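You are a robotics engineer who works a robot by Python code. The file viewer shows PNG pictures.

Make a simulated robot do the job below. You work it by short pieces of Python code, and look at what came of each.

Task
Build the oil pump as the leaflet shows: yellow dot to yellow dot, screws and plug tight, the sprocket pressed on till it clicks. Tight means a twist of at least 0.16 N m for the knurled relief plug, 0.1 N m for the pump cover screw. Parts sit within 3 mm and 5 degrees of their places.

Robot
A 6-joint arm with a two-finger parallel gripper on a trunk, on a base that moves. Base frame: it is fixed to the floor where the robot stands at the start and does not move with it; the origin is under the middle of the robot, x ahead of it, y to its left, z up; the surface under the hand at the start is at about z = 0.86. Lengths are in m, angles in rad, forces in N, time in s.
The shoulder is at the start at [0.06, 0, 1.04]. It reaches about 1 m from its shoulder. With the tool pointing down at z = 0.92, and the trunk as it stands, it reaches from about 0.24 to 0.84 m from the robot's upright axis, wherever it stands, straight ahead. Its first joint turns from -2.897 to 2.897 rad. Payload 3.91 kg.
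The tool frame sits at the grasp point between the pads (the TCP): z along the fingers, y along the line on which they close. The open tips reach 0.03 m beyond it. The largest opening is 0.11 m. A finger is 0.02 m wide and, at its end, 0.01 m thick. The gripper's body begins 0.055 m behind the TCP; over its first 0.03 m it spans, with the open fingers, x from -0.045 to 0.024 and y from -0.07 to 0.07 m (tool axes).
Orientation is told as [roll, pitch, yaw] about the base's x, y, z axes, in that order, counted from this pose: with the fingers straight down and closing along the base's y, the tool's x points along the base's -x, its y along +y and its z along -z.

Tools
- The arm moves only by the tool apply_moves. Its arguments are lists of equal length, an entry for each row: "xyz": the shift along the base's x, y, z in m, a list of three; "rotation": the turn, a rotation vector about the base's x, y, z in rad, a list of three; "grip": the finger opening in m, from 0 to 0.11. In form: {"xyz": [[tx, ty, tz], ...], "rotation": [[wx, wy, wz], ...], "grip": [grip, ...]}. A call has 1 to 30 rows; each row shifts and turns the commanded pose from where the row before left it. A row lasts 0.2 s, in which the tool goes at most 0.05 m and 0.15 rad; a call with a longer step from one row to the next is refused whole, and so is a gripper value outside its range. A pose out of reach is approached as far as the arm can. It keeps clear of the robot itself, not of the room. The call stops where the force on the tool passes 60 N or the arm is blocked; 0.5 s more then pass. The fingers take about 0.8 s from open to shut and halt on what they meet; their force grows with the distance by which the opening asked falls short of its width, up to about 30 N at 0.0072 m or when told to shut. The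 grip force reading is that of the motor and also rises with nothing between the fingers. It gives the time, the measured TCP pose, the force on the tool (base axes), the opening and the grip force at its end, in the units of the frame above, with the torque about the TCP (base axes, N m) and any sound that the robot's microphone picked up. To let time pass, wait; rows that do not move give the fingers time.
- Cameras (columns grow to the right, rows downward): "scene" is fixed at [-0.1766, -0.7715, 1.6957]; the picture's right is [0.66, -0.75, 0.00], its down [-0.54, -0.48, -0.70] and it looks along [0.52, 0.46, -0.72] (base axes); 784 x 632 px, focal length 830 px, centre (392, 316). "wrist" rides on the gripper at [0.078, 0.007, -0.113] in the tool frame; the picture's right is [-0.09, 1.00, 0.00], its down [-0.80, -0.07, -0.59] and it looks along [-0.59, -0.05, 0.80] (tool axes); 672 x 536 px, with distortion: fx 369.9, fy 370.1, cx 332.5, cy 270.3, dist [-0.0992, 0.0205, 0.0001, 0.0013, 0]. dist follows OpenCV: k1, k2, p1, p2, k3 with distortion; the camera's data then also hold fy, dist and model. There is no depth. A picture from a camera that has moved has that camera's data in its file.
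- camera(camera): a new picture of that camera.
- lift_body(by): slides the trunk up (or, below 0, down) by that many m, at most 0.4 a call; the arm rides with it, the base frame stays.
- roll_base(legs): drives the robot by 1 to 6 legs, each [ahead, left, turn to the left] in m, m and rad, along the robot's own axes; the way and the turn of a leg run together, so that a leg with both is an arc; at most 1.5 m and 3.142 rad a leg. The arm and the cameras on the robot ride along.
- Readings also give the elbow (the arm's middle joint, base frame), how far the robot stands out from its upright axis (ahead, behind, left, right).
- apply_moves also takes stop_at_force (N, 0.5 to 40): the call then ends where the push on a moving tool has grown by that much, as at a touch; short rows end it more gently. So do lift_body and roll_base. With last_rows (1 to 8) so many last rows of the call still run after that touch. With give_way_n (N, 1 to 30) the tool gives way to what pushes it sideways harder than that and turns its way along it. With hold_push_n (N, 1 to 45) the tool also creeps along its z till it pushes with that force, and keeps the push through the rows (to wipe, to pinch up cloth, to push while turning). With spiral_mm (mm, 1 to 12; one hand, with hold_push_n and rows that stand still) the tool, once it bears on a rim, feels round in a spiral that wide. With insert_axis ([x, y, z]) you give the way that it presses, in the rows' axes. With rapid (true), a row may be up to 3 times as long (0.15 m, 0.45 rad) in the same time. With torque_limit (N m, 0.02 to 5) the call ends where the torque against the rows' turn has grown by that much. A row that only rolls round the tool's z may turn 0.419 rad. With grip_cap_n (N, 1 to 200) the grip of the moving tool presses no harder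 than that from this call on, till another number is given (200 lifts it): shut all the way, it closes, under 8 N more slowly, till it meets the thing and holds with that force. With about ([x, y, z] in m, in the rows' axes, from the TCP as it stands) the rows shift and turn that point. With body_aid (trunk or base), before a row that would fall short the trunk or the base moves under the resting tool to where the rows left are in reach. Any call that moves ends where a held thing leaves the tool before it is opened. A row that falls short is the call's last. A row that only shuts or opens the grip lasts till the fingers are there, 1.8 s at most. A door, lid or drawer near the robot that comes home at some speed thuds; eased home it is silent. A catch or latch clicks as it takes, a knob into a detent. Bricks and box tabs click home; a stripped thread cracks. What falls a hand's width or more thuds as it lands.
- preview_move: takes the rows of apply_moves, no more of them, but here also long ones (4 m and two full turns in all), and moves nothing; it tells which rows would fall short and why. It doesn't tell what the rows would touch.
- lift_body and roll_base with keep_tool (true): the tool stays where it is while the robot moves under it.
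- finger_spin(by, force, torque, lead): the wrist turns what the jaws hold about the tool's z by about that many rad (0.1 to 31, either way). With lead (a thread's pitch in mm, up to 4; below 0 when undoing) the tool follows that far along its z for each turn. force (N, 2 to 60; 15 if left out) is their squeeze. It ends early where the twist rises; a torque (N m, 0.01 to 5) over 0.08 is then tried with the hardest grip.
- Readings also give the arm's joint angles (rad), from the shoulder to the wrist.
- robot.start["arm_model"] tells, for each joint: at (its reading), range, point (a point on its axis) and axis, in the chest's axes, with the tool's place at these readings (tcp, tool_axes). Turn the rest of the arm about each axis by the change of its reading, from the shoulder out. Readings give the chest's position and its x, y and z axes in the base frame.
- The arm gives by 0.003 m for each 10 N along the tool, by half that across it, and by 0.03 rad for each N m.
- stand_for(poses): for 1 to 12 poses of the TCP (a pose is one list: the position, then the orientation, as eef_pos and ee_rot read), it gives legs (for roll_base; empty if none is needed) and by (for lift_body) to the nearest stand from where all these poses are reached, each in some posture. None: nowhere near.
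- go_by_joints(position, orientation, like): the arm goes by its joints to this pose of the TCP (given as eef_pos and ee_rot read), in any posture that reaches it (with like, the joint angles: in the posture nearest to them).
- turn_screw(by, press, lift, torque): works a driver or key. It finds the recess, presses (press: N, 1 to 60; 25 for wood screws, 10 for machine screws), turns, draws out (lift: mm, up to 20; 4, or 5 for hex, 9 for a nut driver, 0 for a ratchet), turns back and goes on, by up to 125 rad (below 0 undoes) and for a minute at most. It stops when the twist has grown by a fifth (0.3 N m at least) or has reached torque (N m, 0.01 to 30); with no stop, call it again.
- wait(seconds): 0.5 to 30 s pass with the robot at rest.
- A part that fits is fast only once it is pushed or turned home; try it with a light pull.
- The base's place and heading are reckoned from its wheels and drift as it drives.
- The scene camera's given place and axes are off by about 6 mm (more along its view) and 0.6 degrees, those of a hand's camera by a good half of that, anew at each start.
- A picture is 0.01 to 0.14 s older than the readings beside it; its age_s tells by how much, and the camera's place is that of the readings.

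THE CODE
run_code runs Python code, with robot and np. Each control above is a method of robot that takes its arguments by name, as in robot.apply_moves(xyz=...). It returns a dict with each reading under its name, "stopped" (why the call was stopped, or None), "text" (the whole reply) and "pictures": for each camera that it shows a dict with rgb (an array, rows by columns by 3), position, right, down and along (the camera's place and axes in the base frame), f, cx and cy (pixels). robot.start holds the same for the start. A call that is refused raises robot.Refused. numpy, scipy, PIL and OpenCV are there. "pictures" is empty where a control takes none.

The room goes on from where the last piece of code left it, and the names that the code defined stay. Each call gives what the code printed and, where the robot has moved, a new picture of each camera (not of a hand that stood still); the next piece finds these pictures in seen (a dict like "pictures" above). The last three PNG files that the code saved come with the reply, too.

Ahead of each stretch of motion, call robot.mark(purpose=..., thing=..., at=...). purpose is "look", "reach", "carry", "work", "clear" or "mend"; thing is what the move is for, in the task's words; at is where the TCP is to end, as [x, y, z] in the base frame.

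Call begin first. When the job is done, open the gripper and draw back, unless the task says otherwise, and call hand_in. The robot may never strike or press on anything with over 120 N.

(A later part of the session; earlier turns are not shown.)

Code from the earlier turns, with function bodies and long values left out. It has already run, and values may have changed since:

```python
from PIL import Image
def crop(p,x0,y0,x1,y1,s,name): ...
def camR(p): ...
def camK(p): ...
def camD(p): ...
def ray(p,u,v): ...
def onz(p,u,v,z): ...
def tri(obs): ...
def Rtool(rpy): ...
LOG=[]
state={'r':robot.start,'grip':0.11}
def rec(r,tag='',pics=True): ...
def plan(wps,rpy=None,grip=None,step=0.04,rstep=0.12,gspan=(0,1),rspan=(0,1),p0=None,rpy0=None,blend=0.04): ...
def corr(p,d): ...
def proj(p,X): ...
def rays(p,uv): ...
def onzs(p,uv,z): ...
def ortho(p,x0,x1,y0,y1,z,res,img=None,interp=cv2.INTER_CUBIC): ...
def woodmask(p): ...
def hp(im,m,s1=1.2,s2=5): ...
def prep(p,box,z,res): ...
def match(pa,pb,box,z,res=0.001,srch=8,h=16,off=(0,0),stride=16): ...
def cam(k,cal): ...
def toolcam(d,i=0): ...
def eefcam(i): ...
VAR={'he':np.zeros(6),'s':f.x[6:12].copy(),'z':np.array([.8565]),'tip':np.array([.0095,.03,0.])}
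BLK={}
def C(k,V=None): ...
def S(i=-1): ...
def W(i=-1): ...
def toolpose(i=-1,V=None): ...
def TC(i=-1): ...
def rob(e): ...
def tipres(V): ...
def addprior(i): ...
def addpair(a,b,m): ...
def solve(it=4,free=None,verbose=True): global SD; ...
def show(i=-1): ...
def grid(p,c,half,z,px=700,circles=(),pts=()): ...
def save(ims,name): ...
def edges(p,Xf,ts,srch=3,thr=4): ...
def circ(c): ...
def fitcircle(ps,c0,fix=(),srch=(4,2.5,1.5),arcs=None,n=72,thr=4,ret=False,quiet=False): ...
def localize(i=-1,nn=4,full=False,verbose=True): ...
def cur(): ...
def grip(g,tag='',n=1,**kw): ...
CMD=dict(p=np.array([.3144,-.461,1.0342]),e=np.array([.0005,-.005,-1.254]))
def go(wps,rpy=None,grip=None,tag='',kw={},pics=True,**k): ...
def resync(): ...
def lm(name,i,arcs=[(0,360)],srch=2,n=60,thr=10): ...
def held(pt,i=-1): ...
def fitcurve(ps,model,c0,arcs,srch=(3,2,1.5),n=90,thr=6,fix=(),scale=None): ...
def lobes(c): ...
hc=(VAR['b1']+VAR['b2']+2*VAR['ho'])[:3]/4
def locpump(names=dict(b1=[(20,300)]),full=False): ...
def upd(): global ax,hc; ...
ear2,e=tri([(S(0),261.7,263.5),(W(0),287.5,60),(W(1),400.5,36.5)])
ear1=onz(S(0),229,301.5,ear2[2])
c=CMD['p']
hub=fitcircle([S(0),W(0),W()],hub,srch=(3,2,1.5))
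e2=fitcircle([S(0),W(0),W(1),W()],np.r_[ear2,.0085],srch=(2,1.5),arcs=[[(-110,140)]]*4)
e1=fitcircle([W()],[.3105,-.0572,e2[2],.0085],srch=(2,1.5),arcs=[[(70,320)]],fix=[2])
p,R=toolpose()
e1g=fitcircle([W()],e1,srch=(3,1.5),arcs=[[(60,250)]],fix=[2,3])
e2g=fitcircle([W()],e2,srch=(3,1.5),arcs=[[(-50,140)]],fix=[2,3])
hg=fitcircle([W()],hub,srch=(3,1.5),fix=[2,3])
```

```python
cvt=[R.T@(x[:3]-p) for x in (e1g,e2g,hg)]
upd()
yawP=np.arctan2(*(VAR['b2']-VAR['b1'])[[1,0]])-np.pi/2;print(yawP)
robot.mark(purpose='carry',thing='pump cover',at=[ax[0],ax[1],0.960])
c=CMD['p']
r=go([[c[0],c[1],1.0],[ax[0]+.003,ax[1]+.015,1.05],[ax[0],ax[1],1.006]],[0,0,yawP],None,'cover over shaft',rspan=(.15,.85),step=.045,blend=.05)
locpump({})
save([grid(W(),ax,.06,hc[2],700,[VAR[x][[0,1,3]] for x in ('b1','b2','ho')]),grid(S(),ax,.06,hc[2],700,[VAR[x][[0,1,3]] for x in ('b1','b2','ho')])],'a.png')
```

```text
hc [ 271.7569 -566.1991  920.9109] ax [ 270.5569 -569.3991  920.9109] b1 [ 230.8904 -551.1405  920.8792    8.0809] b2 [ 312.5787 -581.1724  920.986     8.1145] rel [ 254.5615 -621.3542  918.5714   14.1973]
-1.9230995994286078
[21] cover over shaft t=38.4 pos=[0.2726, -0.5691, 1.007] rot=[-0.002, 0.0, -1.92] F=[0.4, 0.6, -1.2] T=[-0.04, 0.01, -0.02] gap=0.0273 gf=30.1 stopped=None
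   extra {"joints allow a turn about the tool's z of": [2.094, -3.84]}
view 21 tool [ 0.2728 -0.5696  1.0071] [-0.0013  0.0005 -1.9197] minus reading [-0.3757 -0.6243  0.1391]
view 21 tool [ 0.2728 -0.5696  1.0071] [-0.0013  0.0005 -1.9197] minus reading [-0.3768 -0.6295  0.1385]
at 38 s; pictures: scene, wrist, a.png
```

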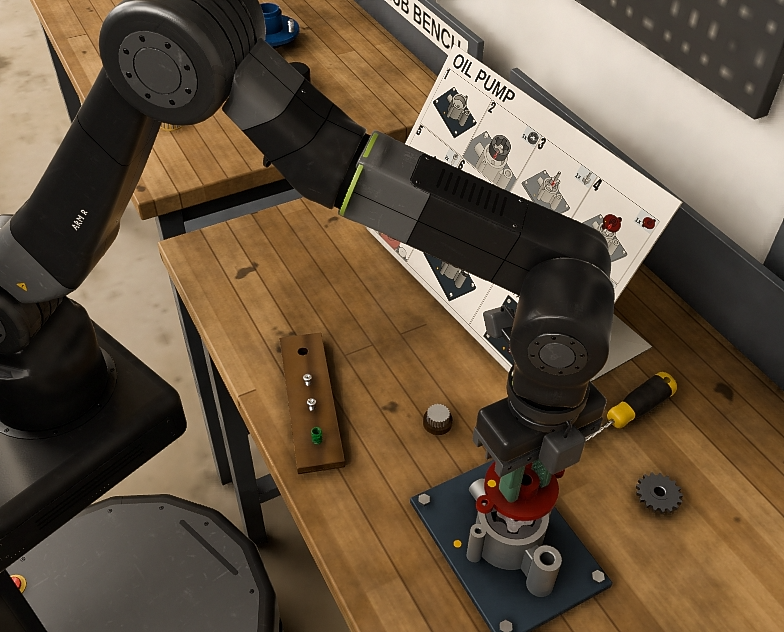

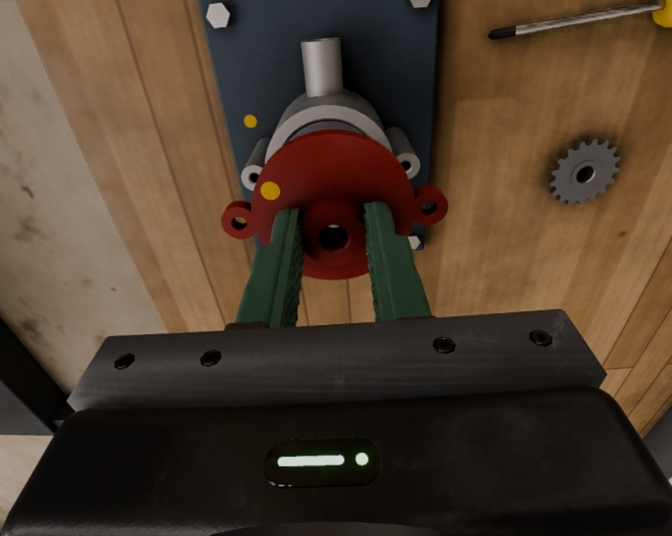

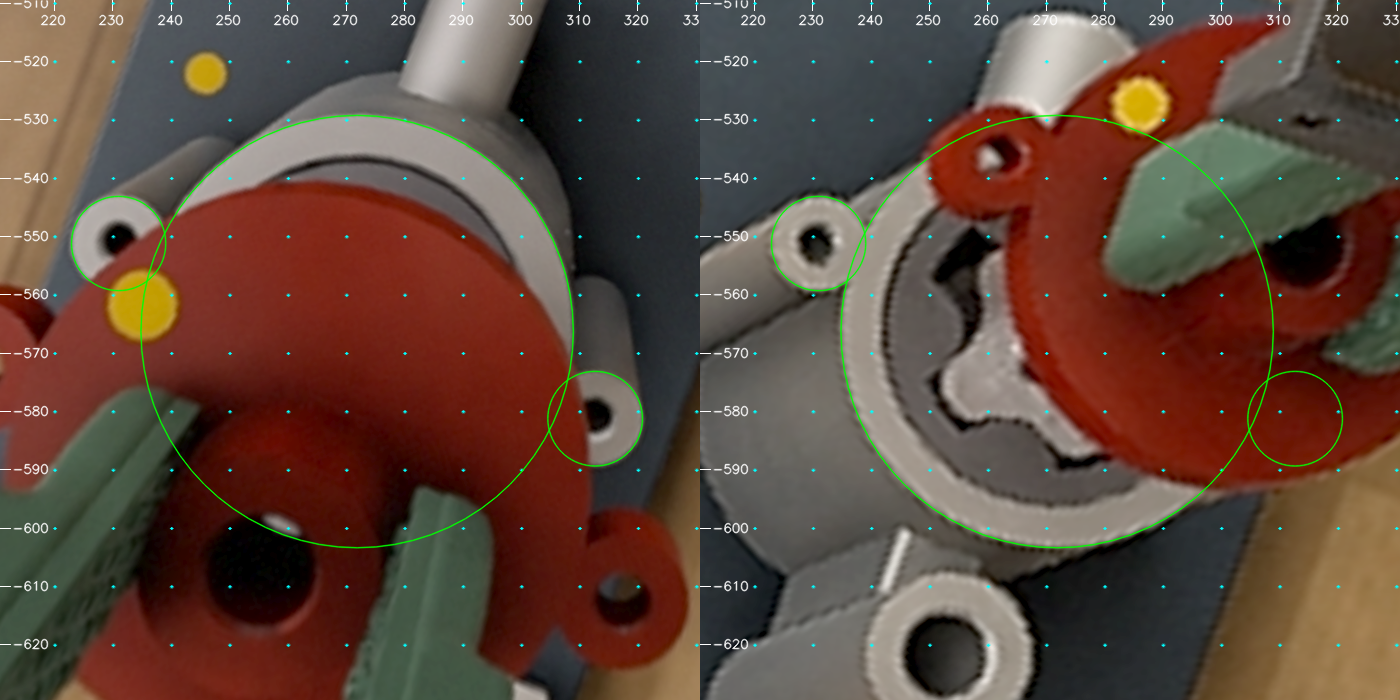

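```python
lm('b1',-1,[(45,220)]);lm('b2',-1,[(-90,100)]);lm('ho',-1,[(15,135)]);localize(17,verbose=False);lm('b1',17,[(20,300)]);lm('ho',17,[(20,140),(180,250)]);solve(4);show();upd()
sh2=fitcircle([W(17),S(20)],[ax[0],ax[1],.958,.006],srch=(2,1.5),fix=[3])
for x,a in ((cvt[0],(150,390)),(cvt[1],(-30,170))): fitcircle([TC()],np.r_[x,.0085],fix=[2,3],srch=(2,1.5),arcs=[[a]])
cb=np.array([0,0,.0398]);err=held(cb)-sh2[:3];print(err*1000)
r=go([CMD['p']+[-err[0]*.8,-err[1]*.8,-(err[2]-.0025)]],None,None,'cover at tip',step=.004)
locpump(dict(b1=[(45,200)],b2=[(-70,100)],ho=[(25,125)]));print((held(cb)-sh2[:3])*1000,(held(cb)-ax)*1000,CMD)
```

```text
view 17 tool [ 0.2703 -0.5712  0.9585] [ 0.0044  0.0014 -0.7673] minus reading [ 0.0501 -0.4445 -0.8793]
he [-0.0009 -0.0029 -0.0053 -0.0084  0.0002 -0.0018] sd [0.0001 0.0006 0.0008 0.0003 0.0004 0.0004] z [0.8589] [0.001] tip [0.0096 0.0304 0.0007] s [ 0.0065 -0.0018  0.016   0.0032  0.0081 -0.0118]
view 21 tool [ 0.2729 -0.5696  1.0072] [-0.0014  0.0006 -1.9194] minus reading [-0.3024 -0.5698  0.1963]
hc [ 271.8605 -566.1469  920.8586] ax [ 270.6605 -569.3469  920.8586] b1 [ 230.9915 -551.0909  920.8168    8.0795] b2 [ 312.7051 -581.1302  920.9305    8.0975] rel [ 254.6817 -621.2947  918.5018   14.1933]
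circle mm [ 270.34 -569.54  957.31    6.  ] med res px 0.13 n 118
circle mm [  3.34 -43.34  32.84   8.5 ] med res px 0.09 n 46
circle mm [ 3.43 43.52 32.9   8.5 ] med res px 0.12 n 30
[ 2.4983 -0.0033 10.097 ]
[22] cover at tip t=39.1 pos=[0.2703, -0.5698, 0.999] rot=[-0.004, 0.002, -1.92] F=[0.0, 0.2, -1.4] T=[0.0, -0.03, 0.01] gap=0.0273 gf=29.6 stopped=None
   extra {"joints allow a turn about the tool's z of": [2.094, -3.84]}
view 22 tool [ 0.2706 -0.5698  0.9992] [-0.0026  0.0017 -1.9192] minus reading [ 0.7472 -0.0876  0.2594]
view 22 tool [ 0.2705 -0.5699  0.9992] [-0.0025  0.0021 -1.919 ] minus reading [ 0.6945 -0.1696  0.2671]
[ 0.1157 -0.2534  2.0662] [-0.2051 -0.4443 38.5153] {'p': array([ 0.2686, -0.5694,  0.9984]), 'e': array([ 0.    ,  0.    , -1.9231])}
at 39 s; pictures: scene, wrist
```

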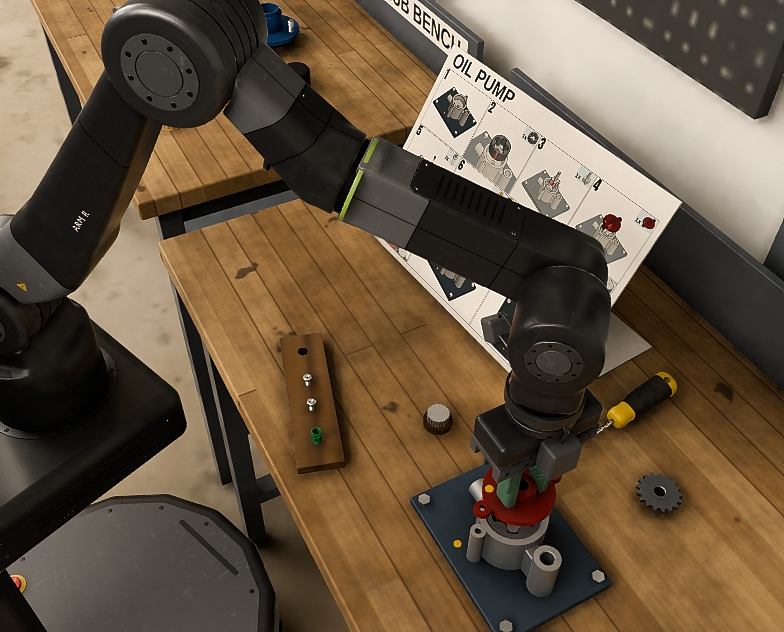

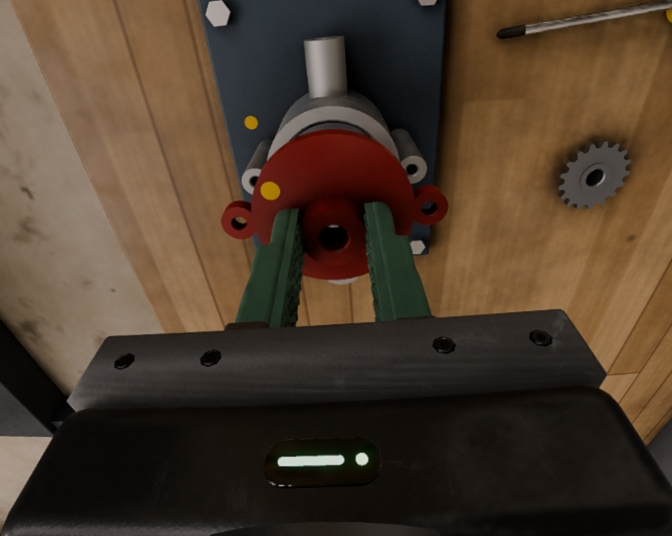

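```python
r=go([CMD['p']+[.0001,.0003,-.036]],[0,0,yawP-.002],None,'cover near seat',step=.005,kw=dict(stop_at_force=8))
locpump({})
print((held(cvt[0])-VAR['b1'][:3])*1000,(held(cvt[1])-VAR['b2'][:3])*1000)
for x,a in ((cvt[0],(150,390)),(cvt[1],(-30,170))): fitcircle([TC()],np.r_[x,.0085],fix=[2,3],srch=(2,1.5),arcs=[[a]])
save([grid(W(),ax,.06,hc[2],700,[VAR[x][[0,1,3]] for x in ('b1','b2','ho','rel')]),grid(S(),ax,.06,hc[2],700,[VAR[x][[0,1,3]] for x in ('b1','b2','ho')])],'a.png')
```

```text
[23] cover near seat t=41.2 pos=[0.2695, -0.5687, 0.9637] rot=[0.0, 0.003, -1.928] F=[1.0, 0.5, -1.0] T=[0.03, -0.07, -0.01] gap=0.0273 gf=30.1 stopped=None
   extra {"joints allow a turn about the tool's z of": [2.094, -3.84]}
view 23 tool [ 0.2694 -0.5691  0.9636] [ 0.0005  0.0025 -1.928 ] minus reading [-0.1884 -0.159   0.1326]
view 23 tool [ 0.2694 -0.5691  0.9636] [ 0.0005  0.0025 -1.928 ] minus reading [-0.1884 -0.159   0.1326]
[-0.9534  0.4796  9.9506] [-1.2589  0.1291  9.8221]
circle mm [  3.36 -43.39  32.84   8.5 ] med res px 0.12 n 46
circle mm [ 3.43 43.62 32.9   8.5 ] med res px 0.11 n 32
at 41 s; pictures: scene, wrist, a.png
```

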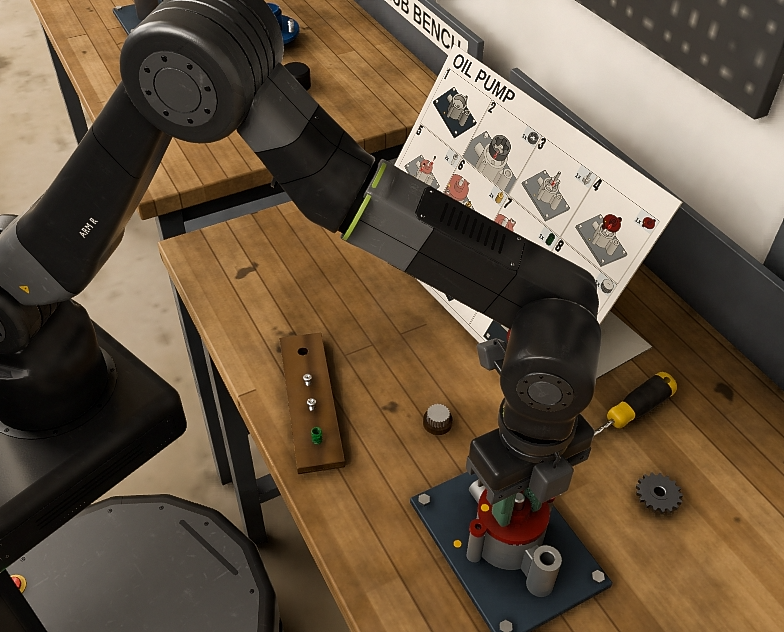

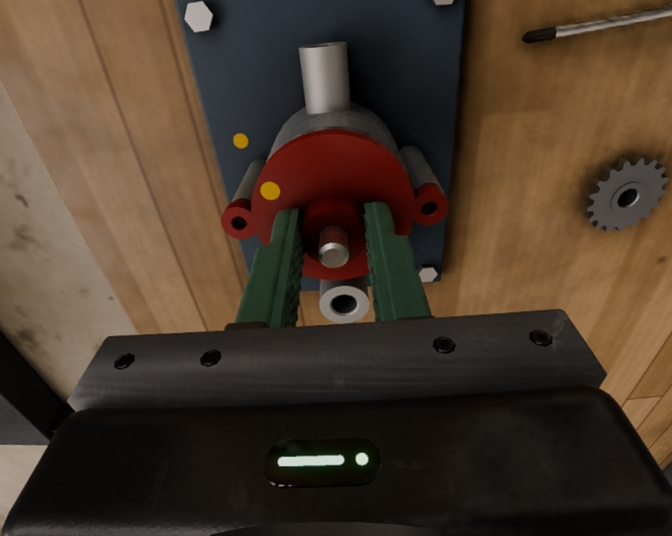

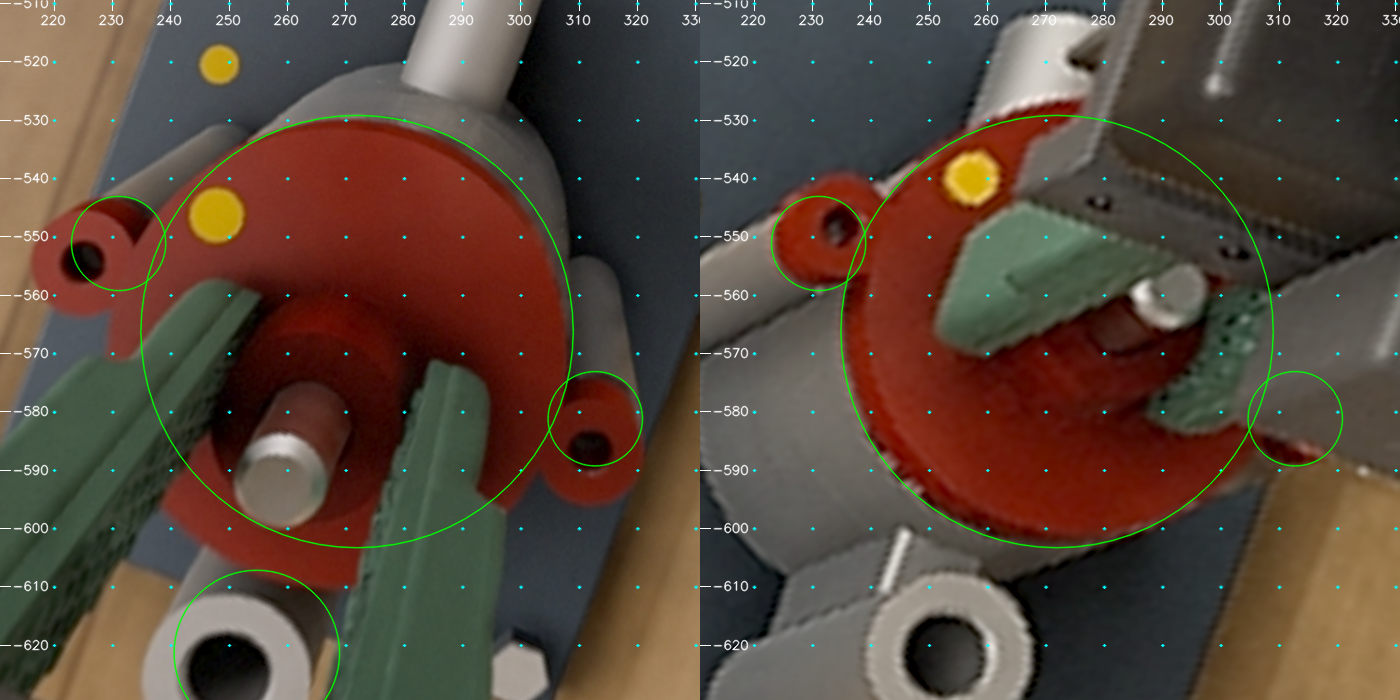

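```python
for k in [k for k in BLK if k[0]=='c' and k[1]=='rel']: del BLK[k]
rel=fitcircle([S(0),W(7),W(14),W(23)],[.2516,-.6224,.9238,.014]);VAR['rel']=rel.copy()
for i in ('s',7,8,14,23): lm('rel',i)
for i in (15,16): lm('rel',i,[(90,330)])
solve(5);upd();show()
print((held(cvt[0])-VAR['b1'][:3])*1000,(held(cvt[1])-VAR['b2'][:3])*1000)
print({k[1:]:(len(v[1](VAR)),round(float(np.median(abs(v[1](VAR)))*.3),2)) for k,v in BLK.items() if k[0]=='c'})
save([grid(p,VAR['rel'],.02,VAR['rel'][2],400,[VAR['rel'][[0,1,3]]]) for p in (S(0),W(7),W(14),W(23))],'a.png')
```

```text
circle mm [ 251.03 -622.36  925.     14.06] med res px 0.12 n 280
he [-0.0008 -0.0029 -0.0054 -0.0083  0.0001 -0.0018] sd [0.0001 0.0006 0.0008 0.0003 0.0004 0.0004] z [0.859] [0.001] tip [0.0096 0.0304 0.0008] s [ 0.0061 -0.0018  0.0161  0.0033  0.0083 -0.0119]
hc [ 271.817  -566.0305  920.9633] ax [ 270.617  -569.2305  920.9633] b1 [ 230.9547 -550.9829  920.9197    8.0793] b2 [ 312.6517 -581.0004  921.0334    8.0874] rel [ 251.0274 -622.3045  925.02     14.0649]
view 23 tool [ 0.2694 -0.5692  0.9635] [ 0.0002  0.0026 -1.9278] minus reading [-0.1821 -0.2517 -0.0329]
[-0.9209  0.2784  9.6947] [-1.2047 -0.0805  9.5418]
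{('b1', 's'): (46, 0.08), ('b1', 6): (47, 0.11), ('b1', 7): (47, 0.07), ('b2', 's'): (47, 0.09), ('b2', 6): (47, 0.08), ('b2', 5): (42, 0.07), ('ho', 's'): (53, 0.08), ('ho', 7): (21, 0.09), ('ho', 5): (15, 0.06), ('b1', 8): (47, 0.07), ('ho', 8): (20, 0.08), ('b1', 9): (47, 0.14), ('ho', 9): (18, 0.15), ('b1', 10): (40, 0.1), ('ho', 10): (31, 0.11), ('b1', 14): (46, 0.11), ('ho', 14): (38, 0.11), ('b1', 15): (46, 0.08), ('ho', 15): (32, 0.07), ('b1', 16): (46, 0.08), ('ho', 16): (32, 0.08), ('b1', 21): (30, 0.09), ('b2', 21): (32, 0.06), ('ho', 21): (20, 0.1), ('b1', 17): (46, 0.06), ('ho', 17): (29, 0.08), ('b1', 22): (26, 0.09), ('b2', 22): (29, 0.06), ('ho', 22): (17, 0.09), ('rel', 's'): (60, 0.13), ('rel', 7): (60, 0.07), ('rel', 8): (57, 0.1), ('rel', 14): (59, 0.1), ('rel', 23): (58, 0.1), ('rel', 15): (40, 0.09), ('rel', 16): (40, 0.04)}
at 41 s; pictures: a.png
```

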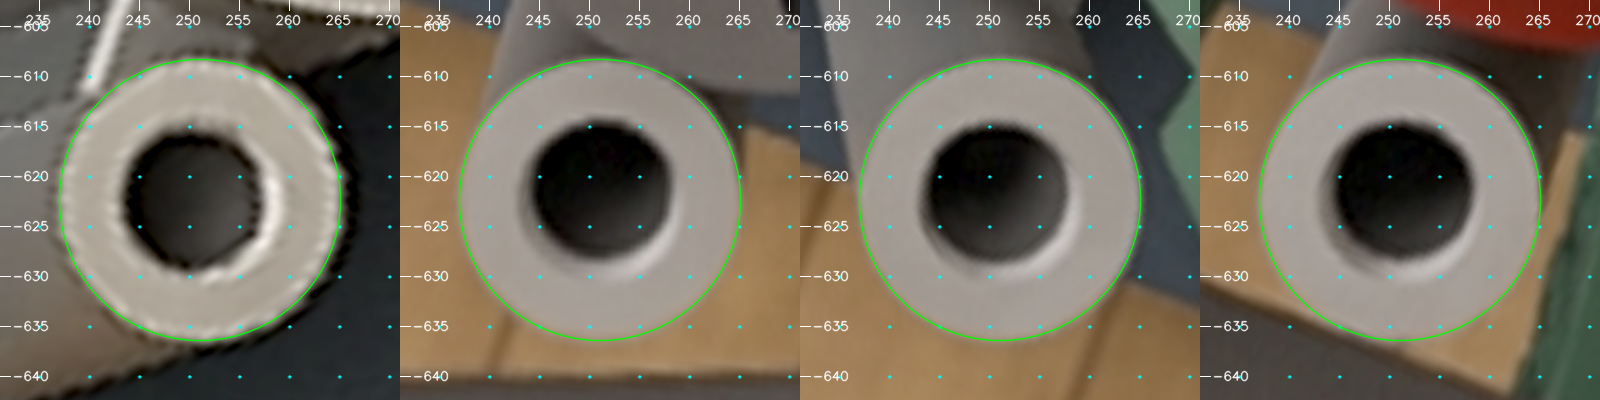

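```python
a=CMD['p']+[.0012,-.0001,-.001]
r=go([a,a+[0,0,-.0022]],None,None,'cover seated',step=.002,blend=.001,kw=dict(stop_at_force=8))
locpump(dict(rel=[(0,180)]))
print((held(cvt[0])-VAR['b1'][:3])*1000,(held(cvt[1])-VAR['b2'][:3])*1000,CMD)
```

```text
[24] cover seated t=41.8 pos=[0.2708, -0.5689, 0.9601] rot=[-0.002, 0.001, -1.928] F=[-0.9, 1.1, 2.5] T=[-0.09, 0.01, -0.03] gap=0.0273 gf=30.1 stopped=None
   extra {"joints allow a turn about the tool's z of": [2.094, -3.84]}
view 24 tool [ 0.2699 -0.5689  0.961 ] [-0.0012  0.0009 -1.9283] minus reading [-0.2502  0.1778  0.4635]
view 24 tool [ 0.2699 -0.569   0.9611] [-0.0013  0.0014 -1.9279] minus reading [-0.3091  0.0894  0.542 ]
[-0.5658  0.4675  7.3578] [-0.8521  0.1027  7.0719] {'p': array([ 0.2699, -0.5692,  0.9592]), 'e': array([ 0.    ,  0.    , -1.9251])}
at 42 s; pictures: scene, wrist
```

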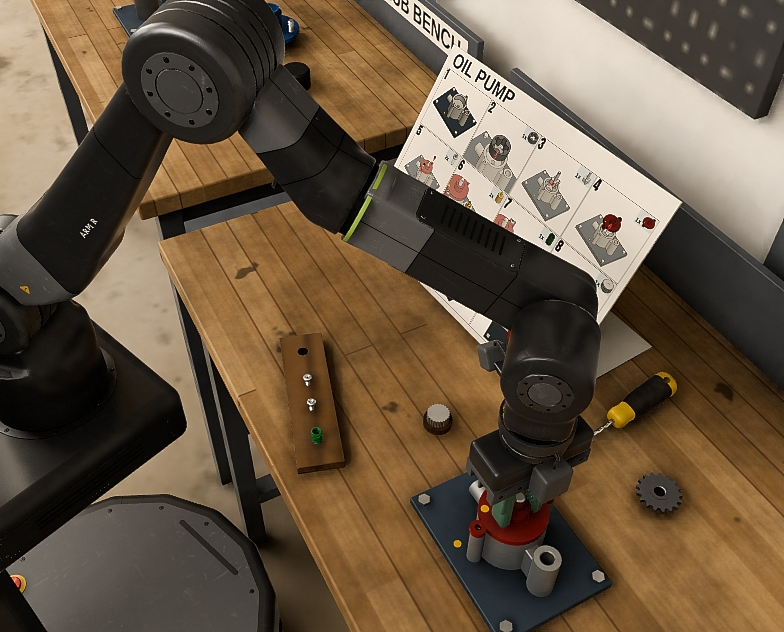

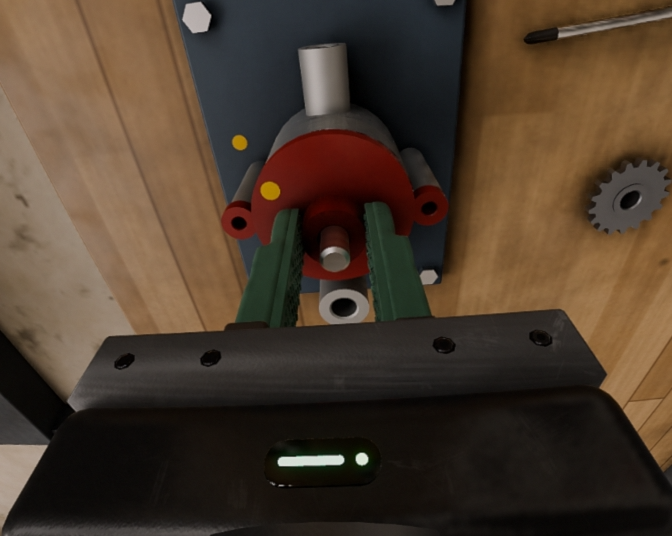

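```python
r=go([CMD['p']+[.0003,-.0002,.0008]],None,None,'cover trimmed',step=.002)
locpump(dict(rel=[(0,180)]))
print((held(cvt[0])-VAR['b1'][:3])*1000,(held(cvt[1])-VAR['b2'][:3])*1000,CMD)
for x,a in ((cvt[0],(150,390)),(cvt[1],(-30,170))): fitcircle([TC()],np.r_[x,.0085],fix=[2,3],srch=(2,1.5),arcs=[[a]])
s1,e=tri([(W(12),60+1218/7,200+266/7),(W(11),253,189.5),(S(0),307.5,377.3)]);print(s1,e)
s2,e=tri([(W(12),60+770/7,200+411/7),(W(11),199.7,209.5),(S(0),311.5,401.8)]);print(s2,e)
sp,e=tri([(W(12),60+239/7,200+626/7),(W(11),134.5,236.5),(S(0),316.3,431)]);print(sp,e)
Image.fromarray(np.vstack([np.hstack([grid(p,x,.015,x[2],380) for p in (S(0),W(11),W(12),W(5))]) for x in (s1,s2,sp)])).save('a.png')
crop(LOG[5]['w'],610,360,672,410,12,'b.png')
```

```text
[25] cover trimmed t=42.2 pos=[0.2704, -0.5685, 0.96] rot=[0.0, 0.001, -1.928] F=[-0.8, 0.5, 0.4] T=[-0.02, -0.07, 0.05] gap=0.0273 gf=29.9 stopped=None
   extra {"joints allow a turn about the tool's z of": [2.094, -3.84]}
view 25 tool [ 0.2706 -0.5691  0.9608] [-0.0001  0.0002 -1.9284] minus reading [-0.2955 -0.3742  0.0105]
view 25 tool [ 0.2705 -0.5691  0.9609] [-0.0002  0.0007 -1.928 ] minus reading [-0.3537 -0.4428  0.0857]
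[0.1448 0.2681 7.107 ] [-0.1438 -0.1034  6.9246] {'p': array([ 0.2702, -0.5694,  0.96  ]), 'e': array([ 0.    ,  0.    , -1.9251])}
circle mm [  3.36 -43.29  32.84   8.5 ] med res px 0.11 n 46
circle mm [ 3.34 43.67 32.9   8.5 ] med res px 0.12 n 31
[ 0.2774 -0.2493  0.8834] [array([-0.0544, -0.8261]), array([0.2787, 1.0975]), array([-0.236 ,  0.0721])]
[ 0.2533 -0.2812  0.8837] [array([ 0.0951, -0.1787]), array([0.0451, 0.3279]), array([-0.1117,  0.0393])]
[ 0.2227 -0.3209  0.8909] [array([-0.1532, -0.1846]), array([0.246 , 0.3185]), array([-0.106 ,  0.0422])]
at 42 s; pictures: scene, wrist, a.png, b.png
```

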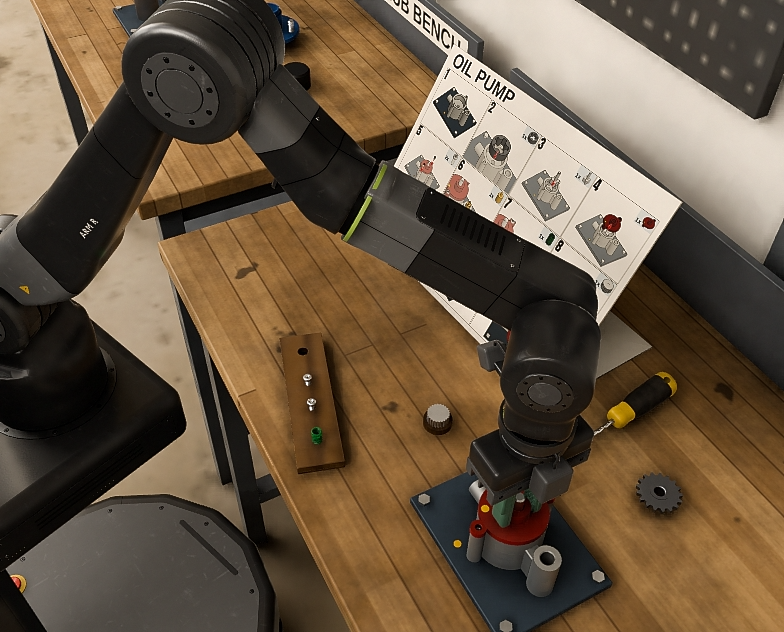

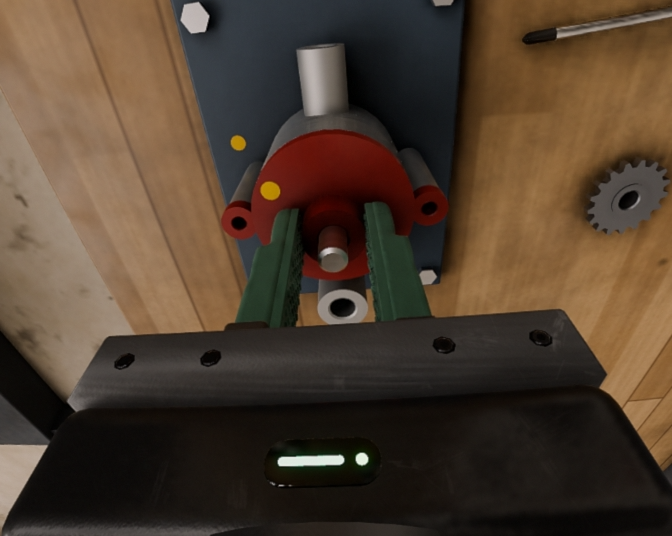

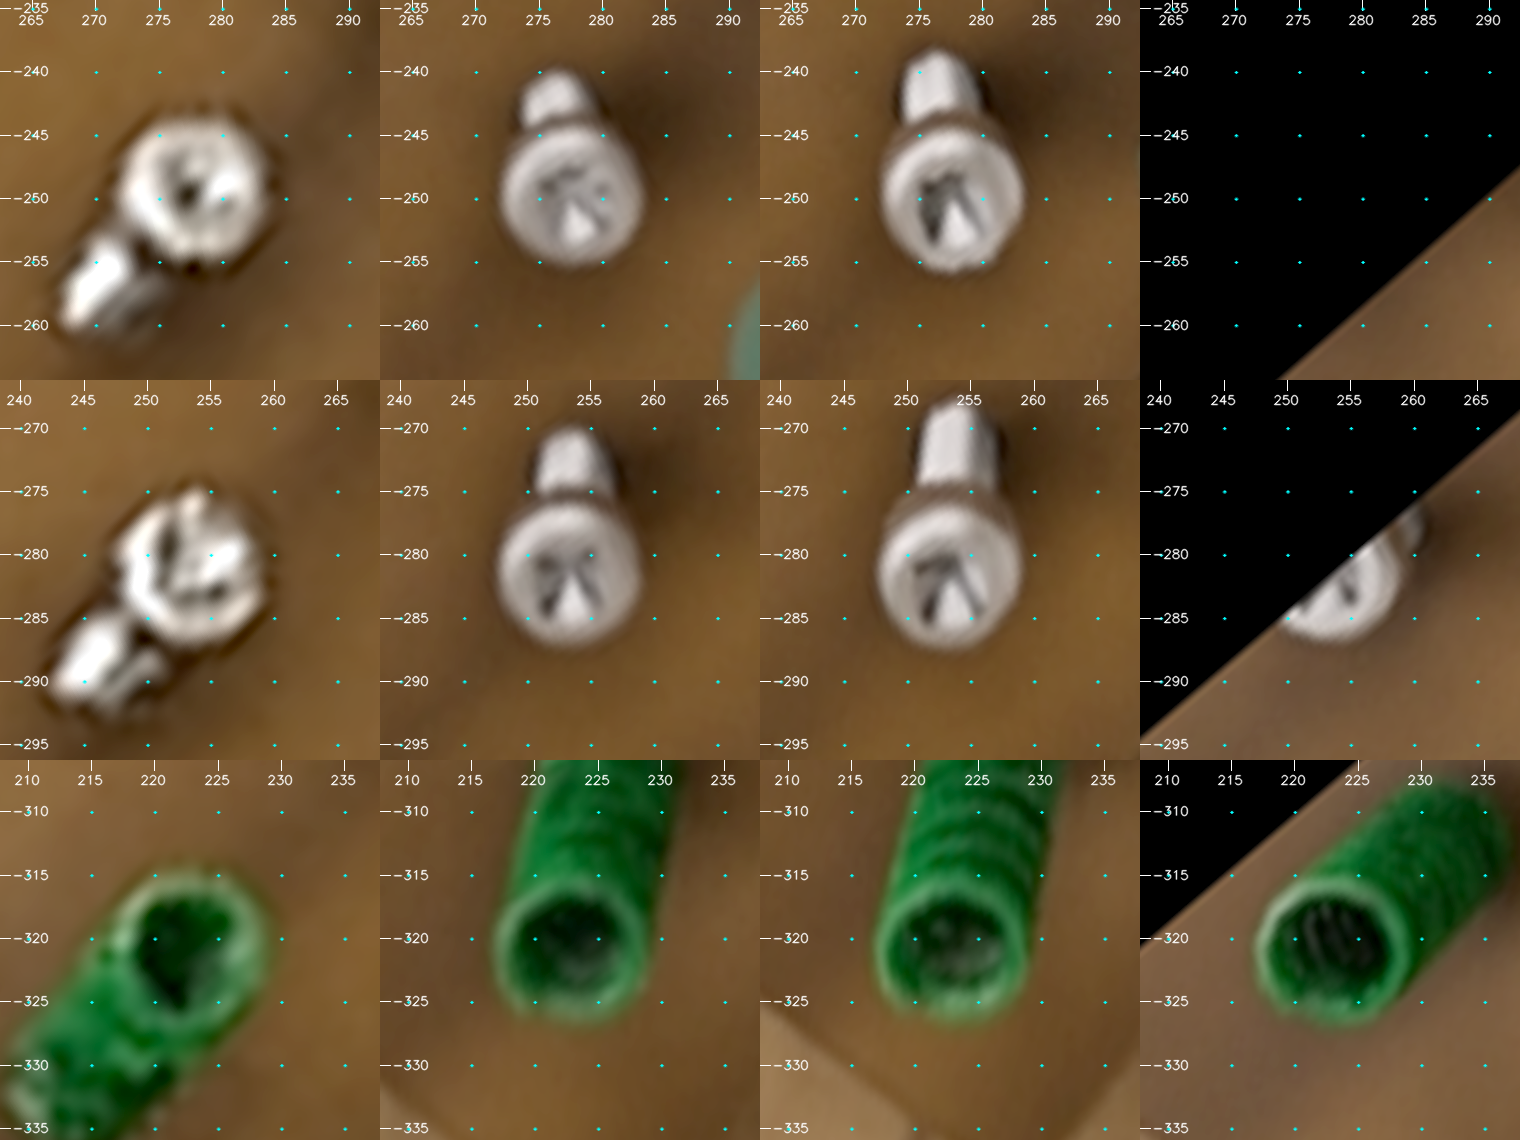

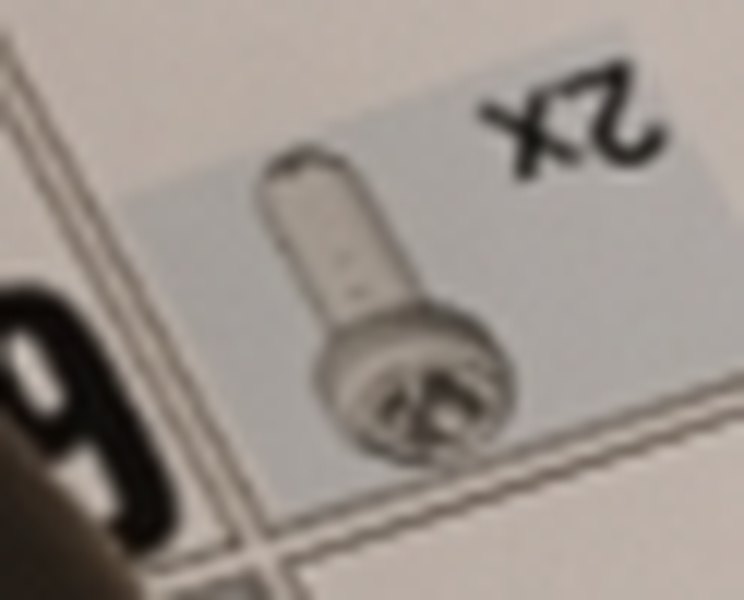

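```python
robot.mark(purpose='clear',thing='pump cover',at=[ax[0],ax[1],0.961])
r=grip(0.042,'cover released');LOG[-1]['nomatch']=True
locpump(dict(rel=[(0,180)]));icov=len(LOG)-1
ea=fitcircle([W()],np.r_[VAR['b1'][:3]+[0,0,.007],.0085],fix=[2,3],srch=(2,1.5),arcs=[[(110,250)]])
eb=fitcircle([W()],np.r_[VAR['b2'][:3]+[0,0,.007],.0085],fix=[2,3],srch=(2,1.5),arcs=[[(-90,30)]])
robot.mark(purpose='reach',thing='pump cover screw',at=[s2[0],s2[1],0.909])
c=CMD['p']
r=go([[c[0],c[1],1.035],[s2[0],s2[1]-.03,1.01],[s2[0],s2[1],.945]],[0,0,-1.2],0.026,'above screw A',rspan=(.2,.9),gspan=(.3,.8),step=.045,blend=.045)
localize(full=True)
s2c=fitcircle([W(),W(11),W(12),S(0)],np.r_[s2,.0056],srch=(2,1.5))
save([grid(p,s2c,.015,s2c[2],380,[s2c[[0,1,3]]]) for p in (S(0),W(11),W(12),W())],'a.png')
```

```text
[26] cover released t=43.0 pos=[0.2715, -0.5685, 0.9598] rot=[-0.002, 0.003, -1.928] F=[-0.6, 0.5, 0.7] T=[0.02, 0.01, -0.03] gap=0.0426 gf=0.0 stopped=None
   extra {'mean force': [-0.36, 0.08, 0.69], "joints allow a turn about the tool's z of": [2.094, -3.84]}
view 26 tool [ 0.2712 -0.5688  0.9602] [-0.0021  0.0017 -1.9278] minus reading [-0.6547 -0.2152  0.047 ]
view 26 tool [ 0.2711 -0.5688  0.9602] [-0.0019  0.0017 -1.9278] minus reading [-0.6848 -0.181   0.0424]
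circle mm [ 231.24 -550.86  927.92    8.5 ] med res px 0.11 n 28
circle mm [ 312.83 -581.13  928.03    8.5 ] med res px 0.10 n 24
[27] above screw A t=45.6 pos=[0.2543, -0.2808, 0.9458] rot=[-0.001, 0.002, -1.199] F=[1.1, 0.0, -1.3] T=[0.01, 0.04, -0.03] gap=0.0274 gf=0.1 stopped=None
   extra {"joints allow a turn about the tool's z of": [2.443, -3.316]}
he [-0.0008 -0.0029 -0.0052 -0.0083  0.0002 -0.0018] sd [0.0001 0.0006 0.0008 0.0003 0.0004 0.0004] z [0.8588] [0.001] tip [0.0096 0.0303 0.0007] s [ 0.0063 -0.0016  0.0162  0.0033  0.0082 -0.012 ]
matches {'s': (24, 0.12), 12: (5, 0.23), 11: (16, 0.18), 5: (14, 0.2), 2: (17, 0.15)}
view 27 tool [ 0.2541 -0.2812  0.9466] [-0.001   0.0006 -1.2   ] minus reading [ 0.6076 -0.426   0.5641]
circle mm [ 253.34 -281.47  883.59    5.34] med res px 0.15 n 281
at 46 s; pictures: scene, wrist, a.png
```

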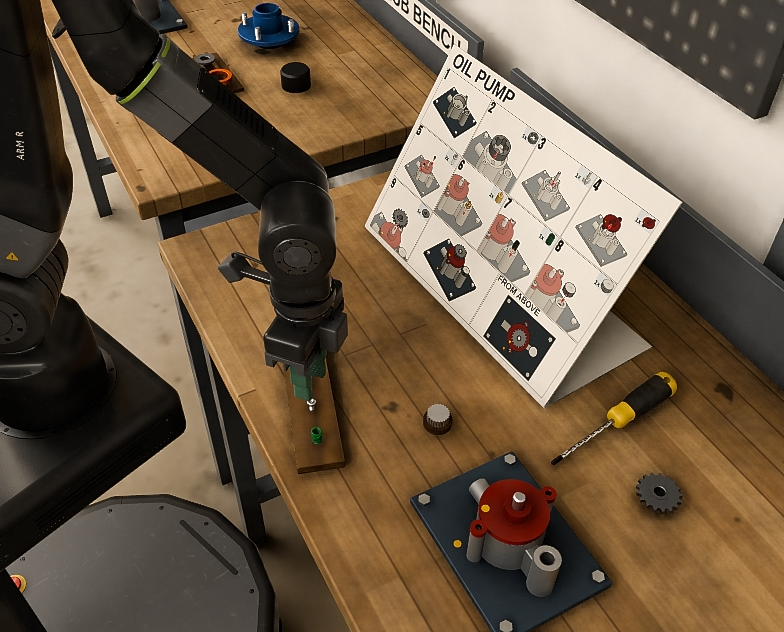

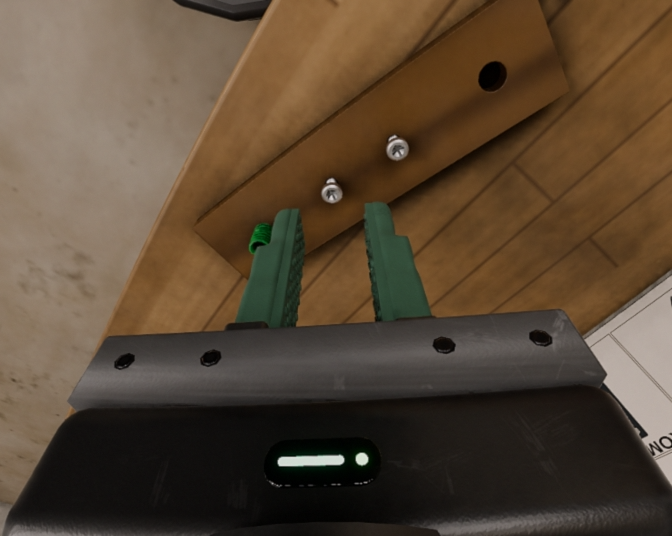

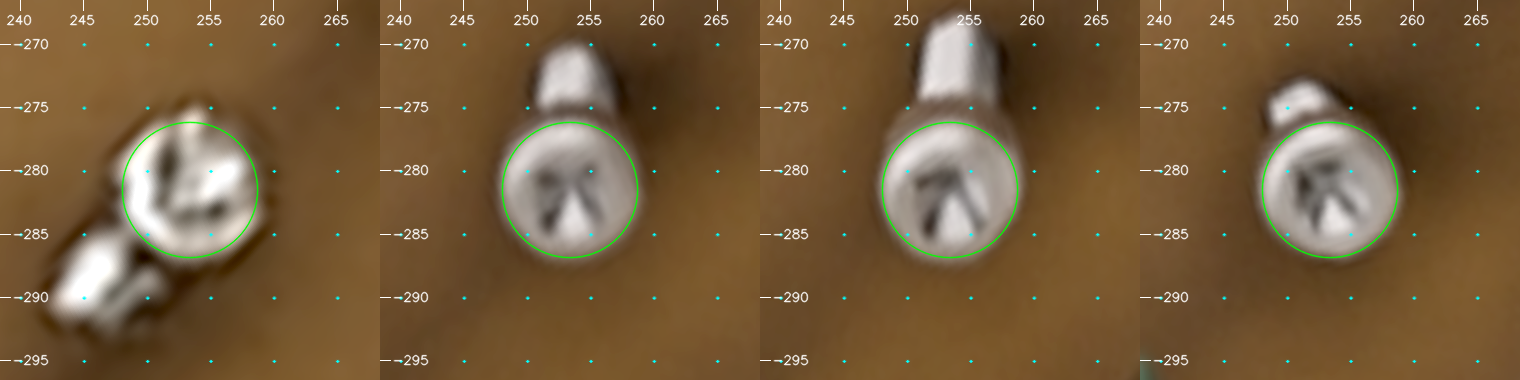

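```python
p,R=toolpose()
r=go([CMD['p']+np.r_[s2c[:2]-p[:2],0]*.8+[0,0,.9092-CMD['p'][2]]],None,0.02,'at screw A',step=.02)
localize();p,R=toolpose()
c=fitcircle([W()],s2c,fix=[2],srch=(2,1.5));print(R.T@(c[:3]-p)*1000)
crop(LOG[-1]['w'],280,170,390,270,9,'a.png')
```

```text
[28] at screw A t=46.8 pos=[0.2539, -0.2811, 0.9101] rot=[-0.001, 0.002, -1.203] F=[0.8, -0.1, 0.0] T=[0.0, -0.01, -0.02] gap=0.0205 gf=0.1 stopped=None
   extra {"joints allow a turn about the tool's z of": [2.443, -3.316]}
matches {'s': (13, 0.16), 27: (13, 0.3), 11: (6, 0.36), 3: (5, 0.13)}
view 28 tool [ 0.2534 -0.2807  0.9108] [-0.0008  0.0012 -1.2015] minus reading [-0.3759  0.3379  0.6305]
circle mm [ 253.4  -281.39  883.59    5.2 ] med res px 0.12 n 57
[-0.6919 -0.2069 27.1754]
at 47 s; pictures: scene, wrist, a.png
```

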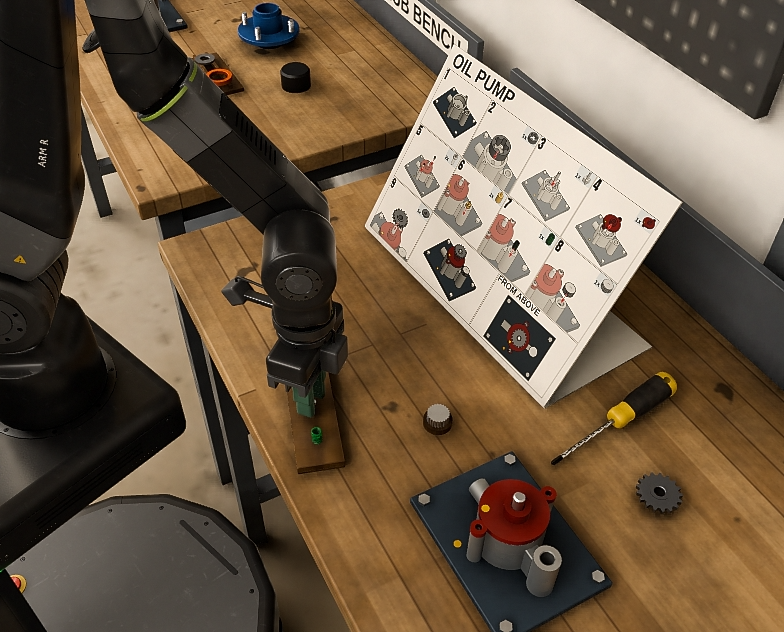

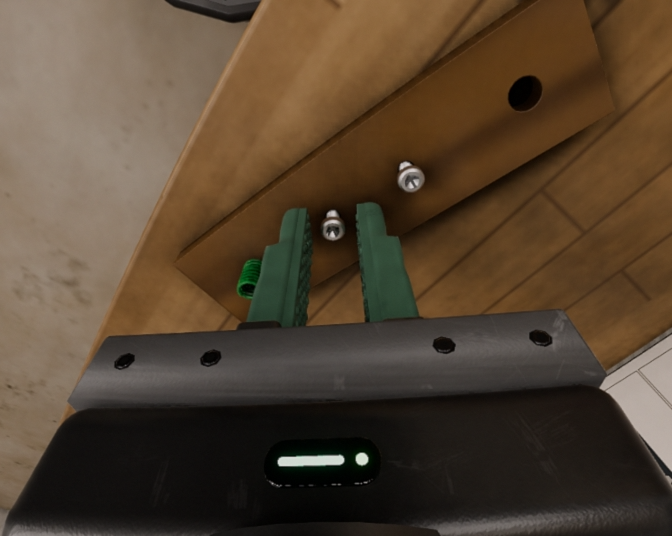

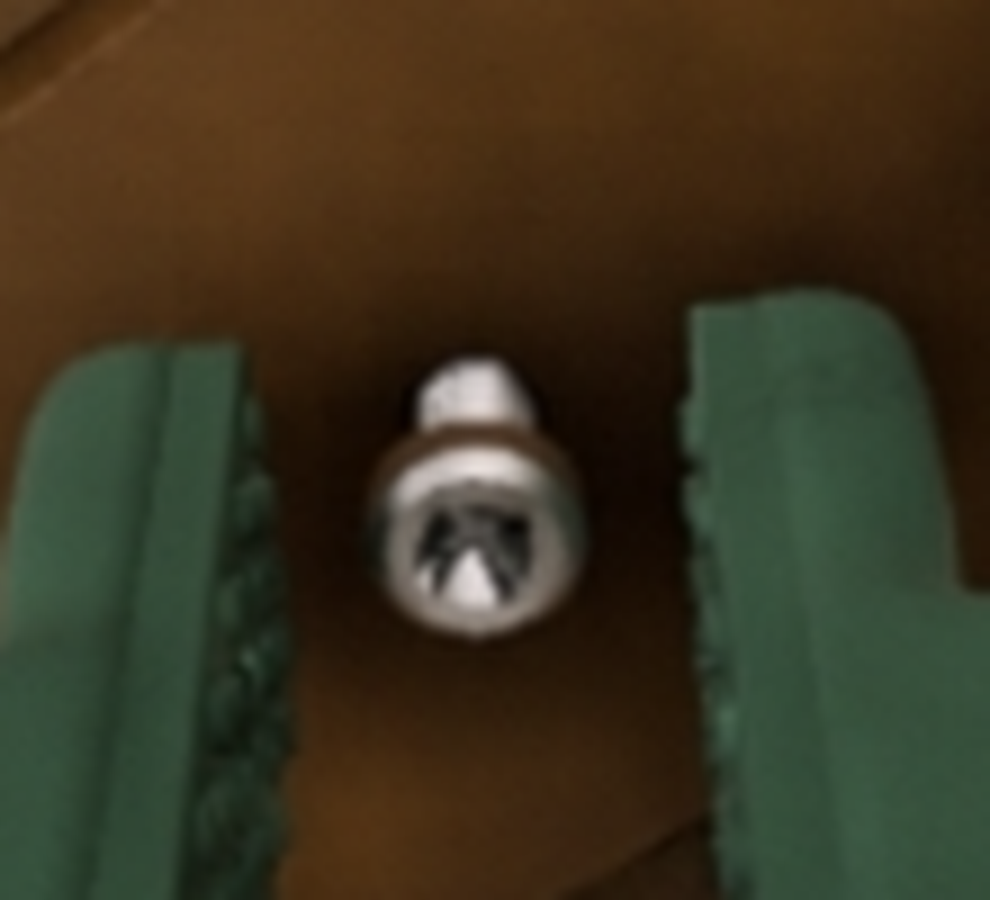

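```python
def trimgrip(d,g,tag,**kw):
    d=np.array(d,float)
    r=robot.apply_moves(xyz=[d.tolist(),[0,0,0]],rotation=[[0,0,0]]*2,grip=[state['grip'],g],**kw);state['grip']=g;CMD['p']=CMD['p']+d
    rec(r,tag);LOG[-1]['nomatch']=True;return r
r=trimgrip([0,-.0006,-.0012],0.0,'screw A gripped')
localize();p,R=toolpose()
c=fitcircle([W()],s2c,fix=[2],srch=(2,1.5));hA=R.T@(c[:3]-p);print(hA*1000)
crop(LOG[-1]['w'],280,170,390,270,9,'a.png')
rk=fitcircle([W(27),W(28),S(25)],[.3114,-.2062,.871,.0065])
```

```text
[29] screw A gripped t=47.7 pos=[0.2541, -0.282, 0.91] rot=[-0.001, 0.004, -1.203] F=[-0.4, 0.2, 0.5] T=[-0.03, 0.01, 0.01] gap=0.0096 gf=29.9 stopped=None
   extra {"joints allow a turn about the tool's z of": [2.443, -3.316]}
matches {'s': (12, 0.08), 28: (12, 0.24), 27: (12, 0.29), 11: (5, 0.42)}
view 29 tool [ 0.2532 -0.2816  0.9099] [-0.0007  0.0031 -1.2014] minus reading [-0.8328  0.1174 -0.5387]
circle mm [ 253.47 -281.45  883.59    5.09] med res px 0.15 n 60
[-0.0221  0.2786 26.2677]
circle mm [ 310.88 -205.83  871.66    6.77] med res px 0.12 n 216
at 48 s; pictures: scene, wrist, a.png
```

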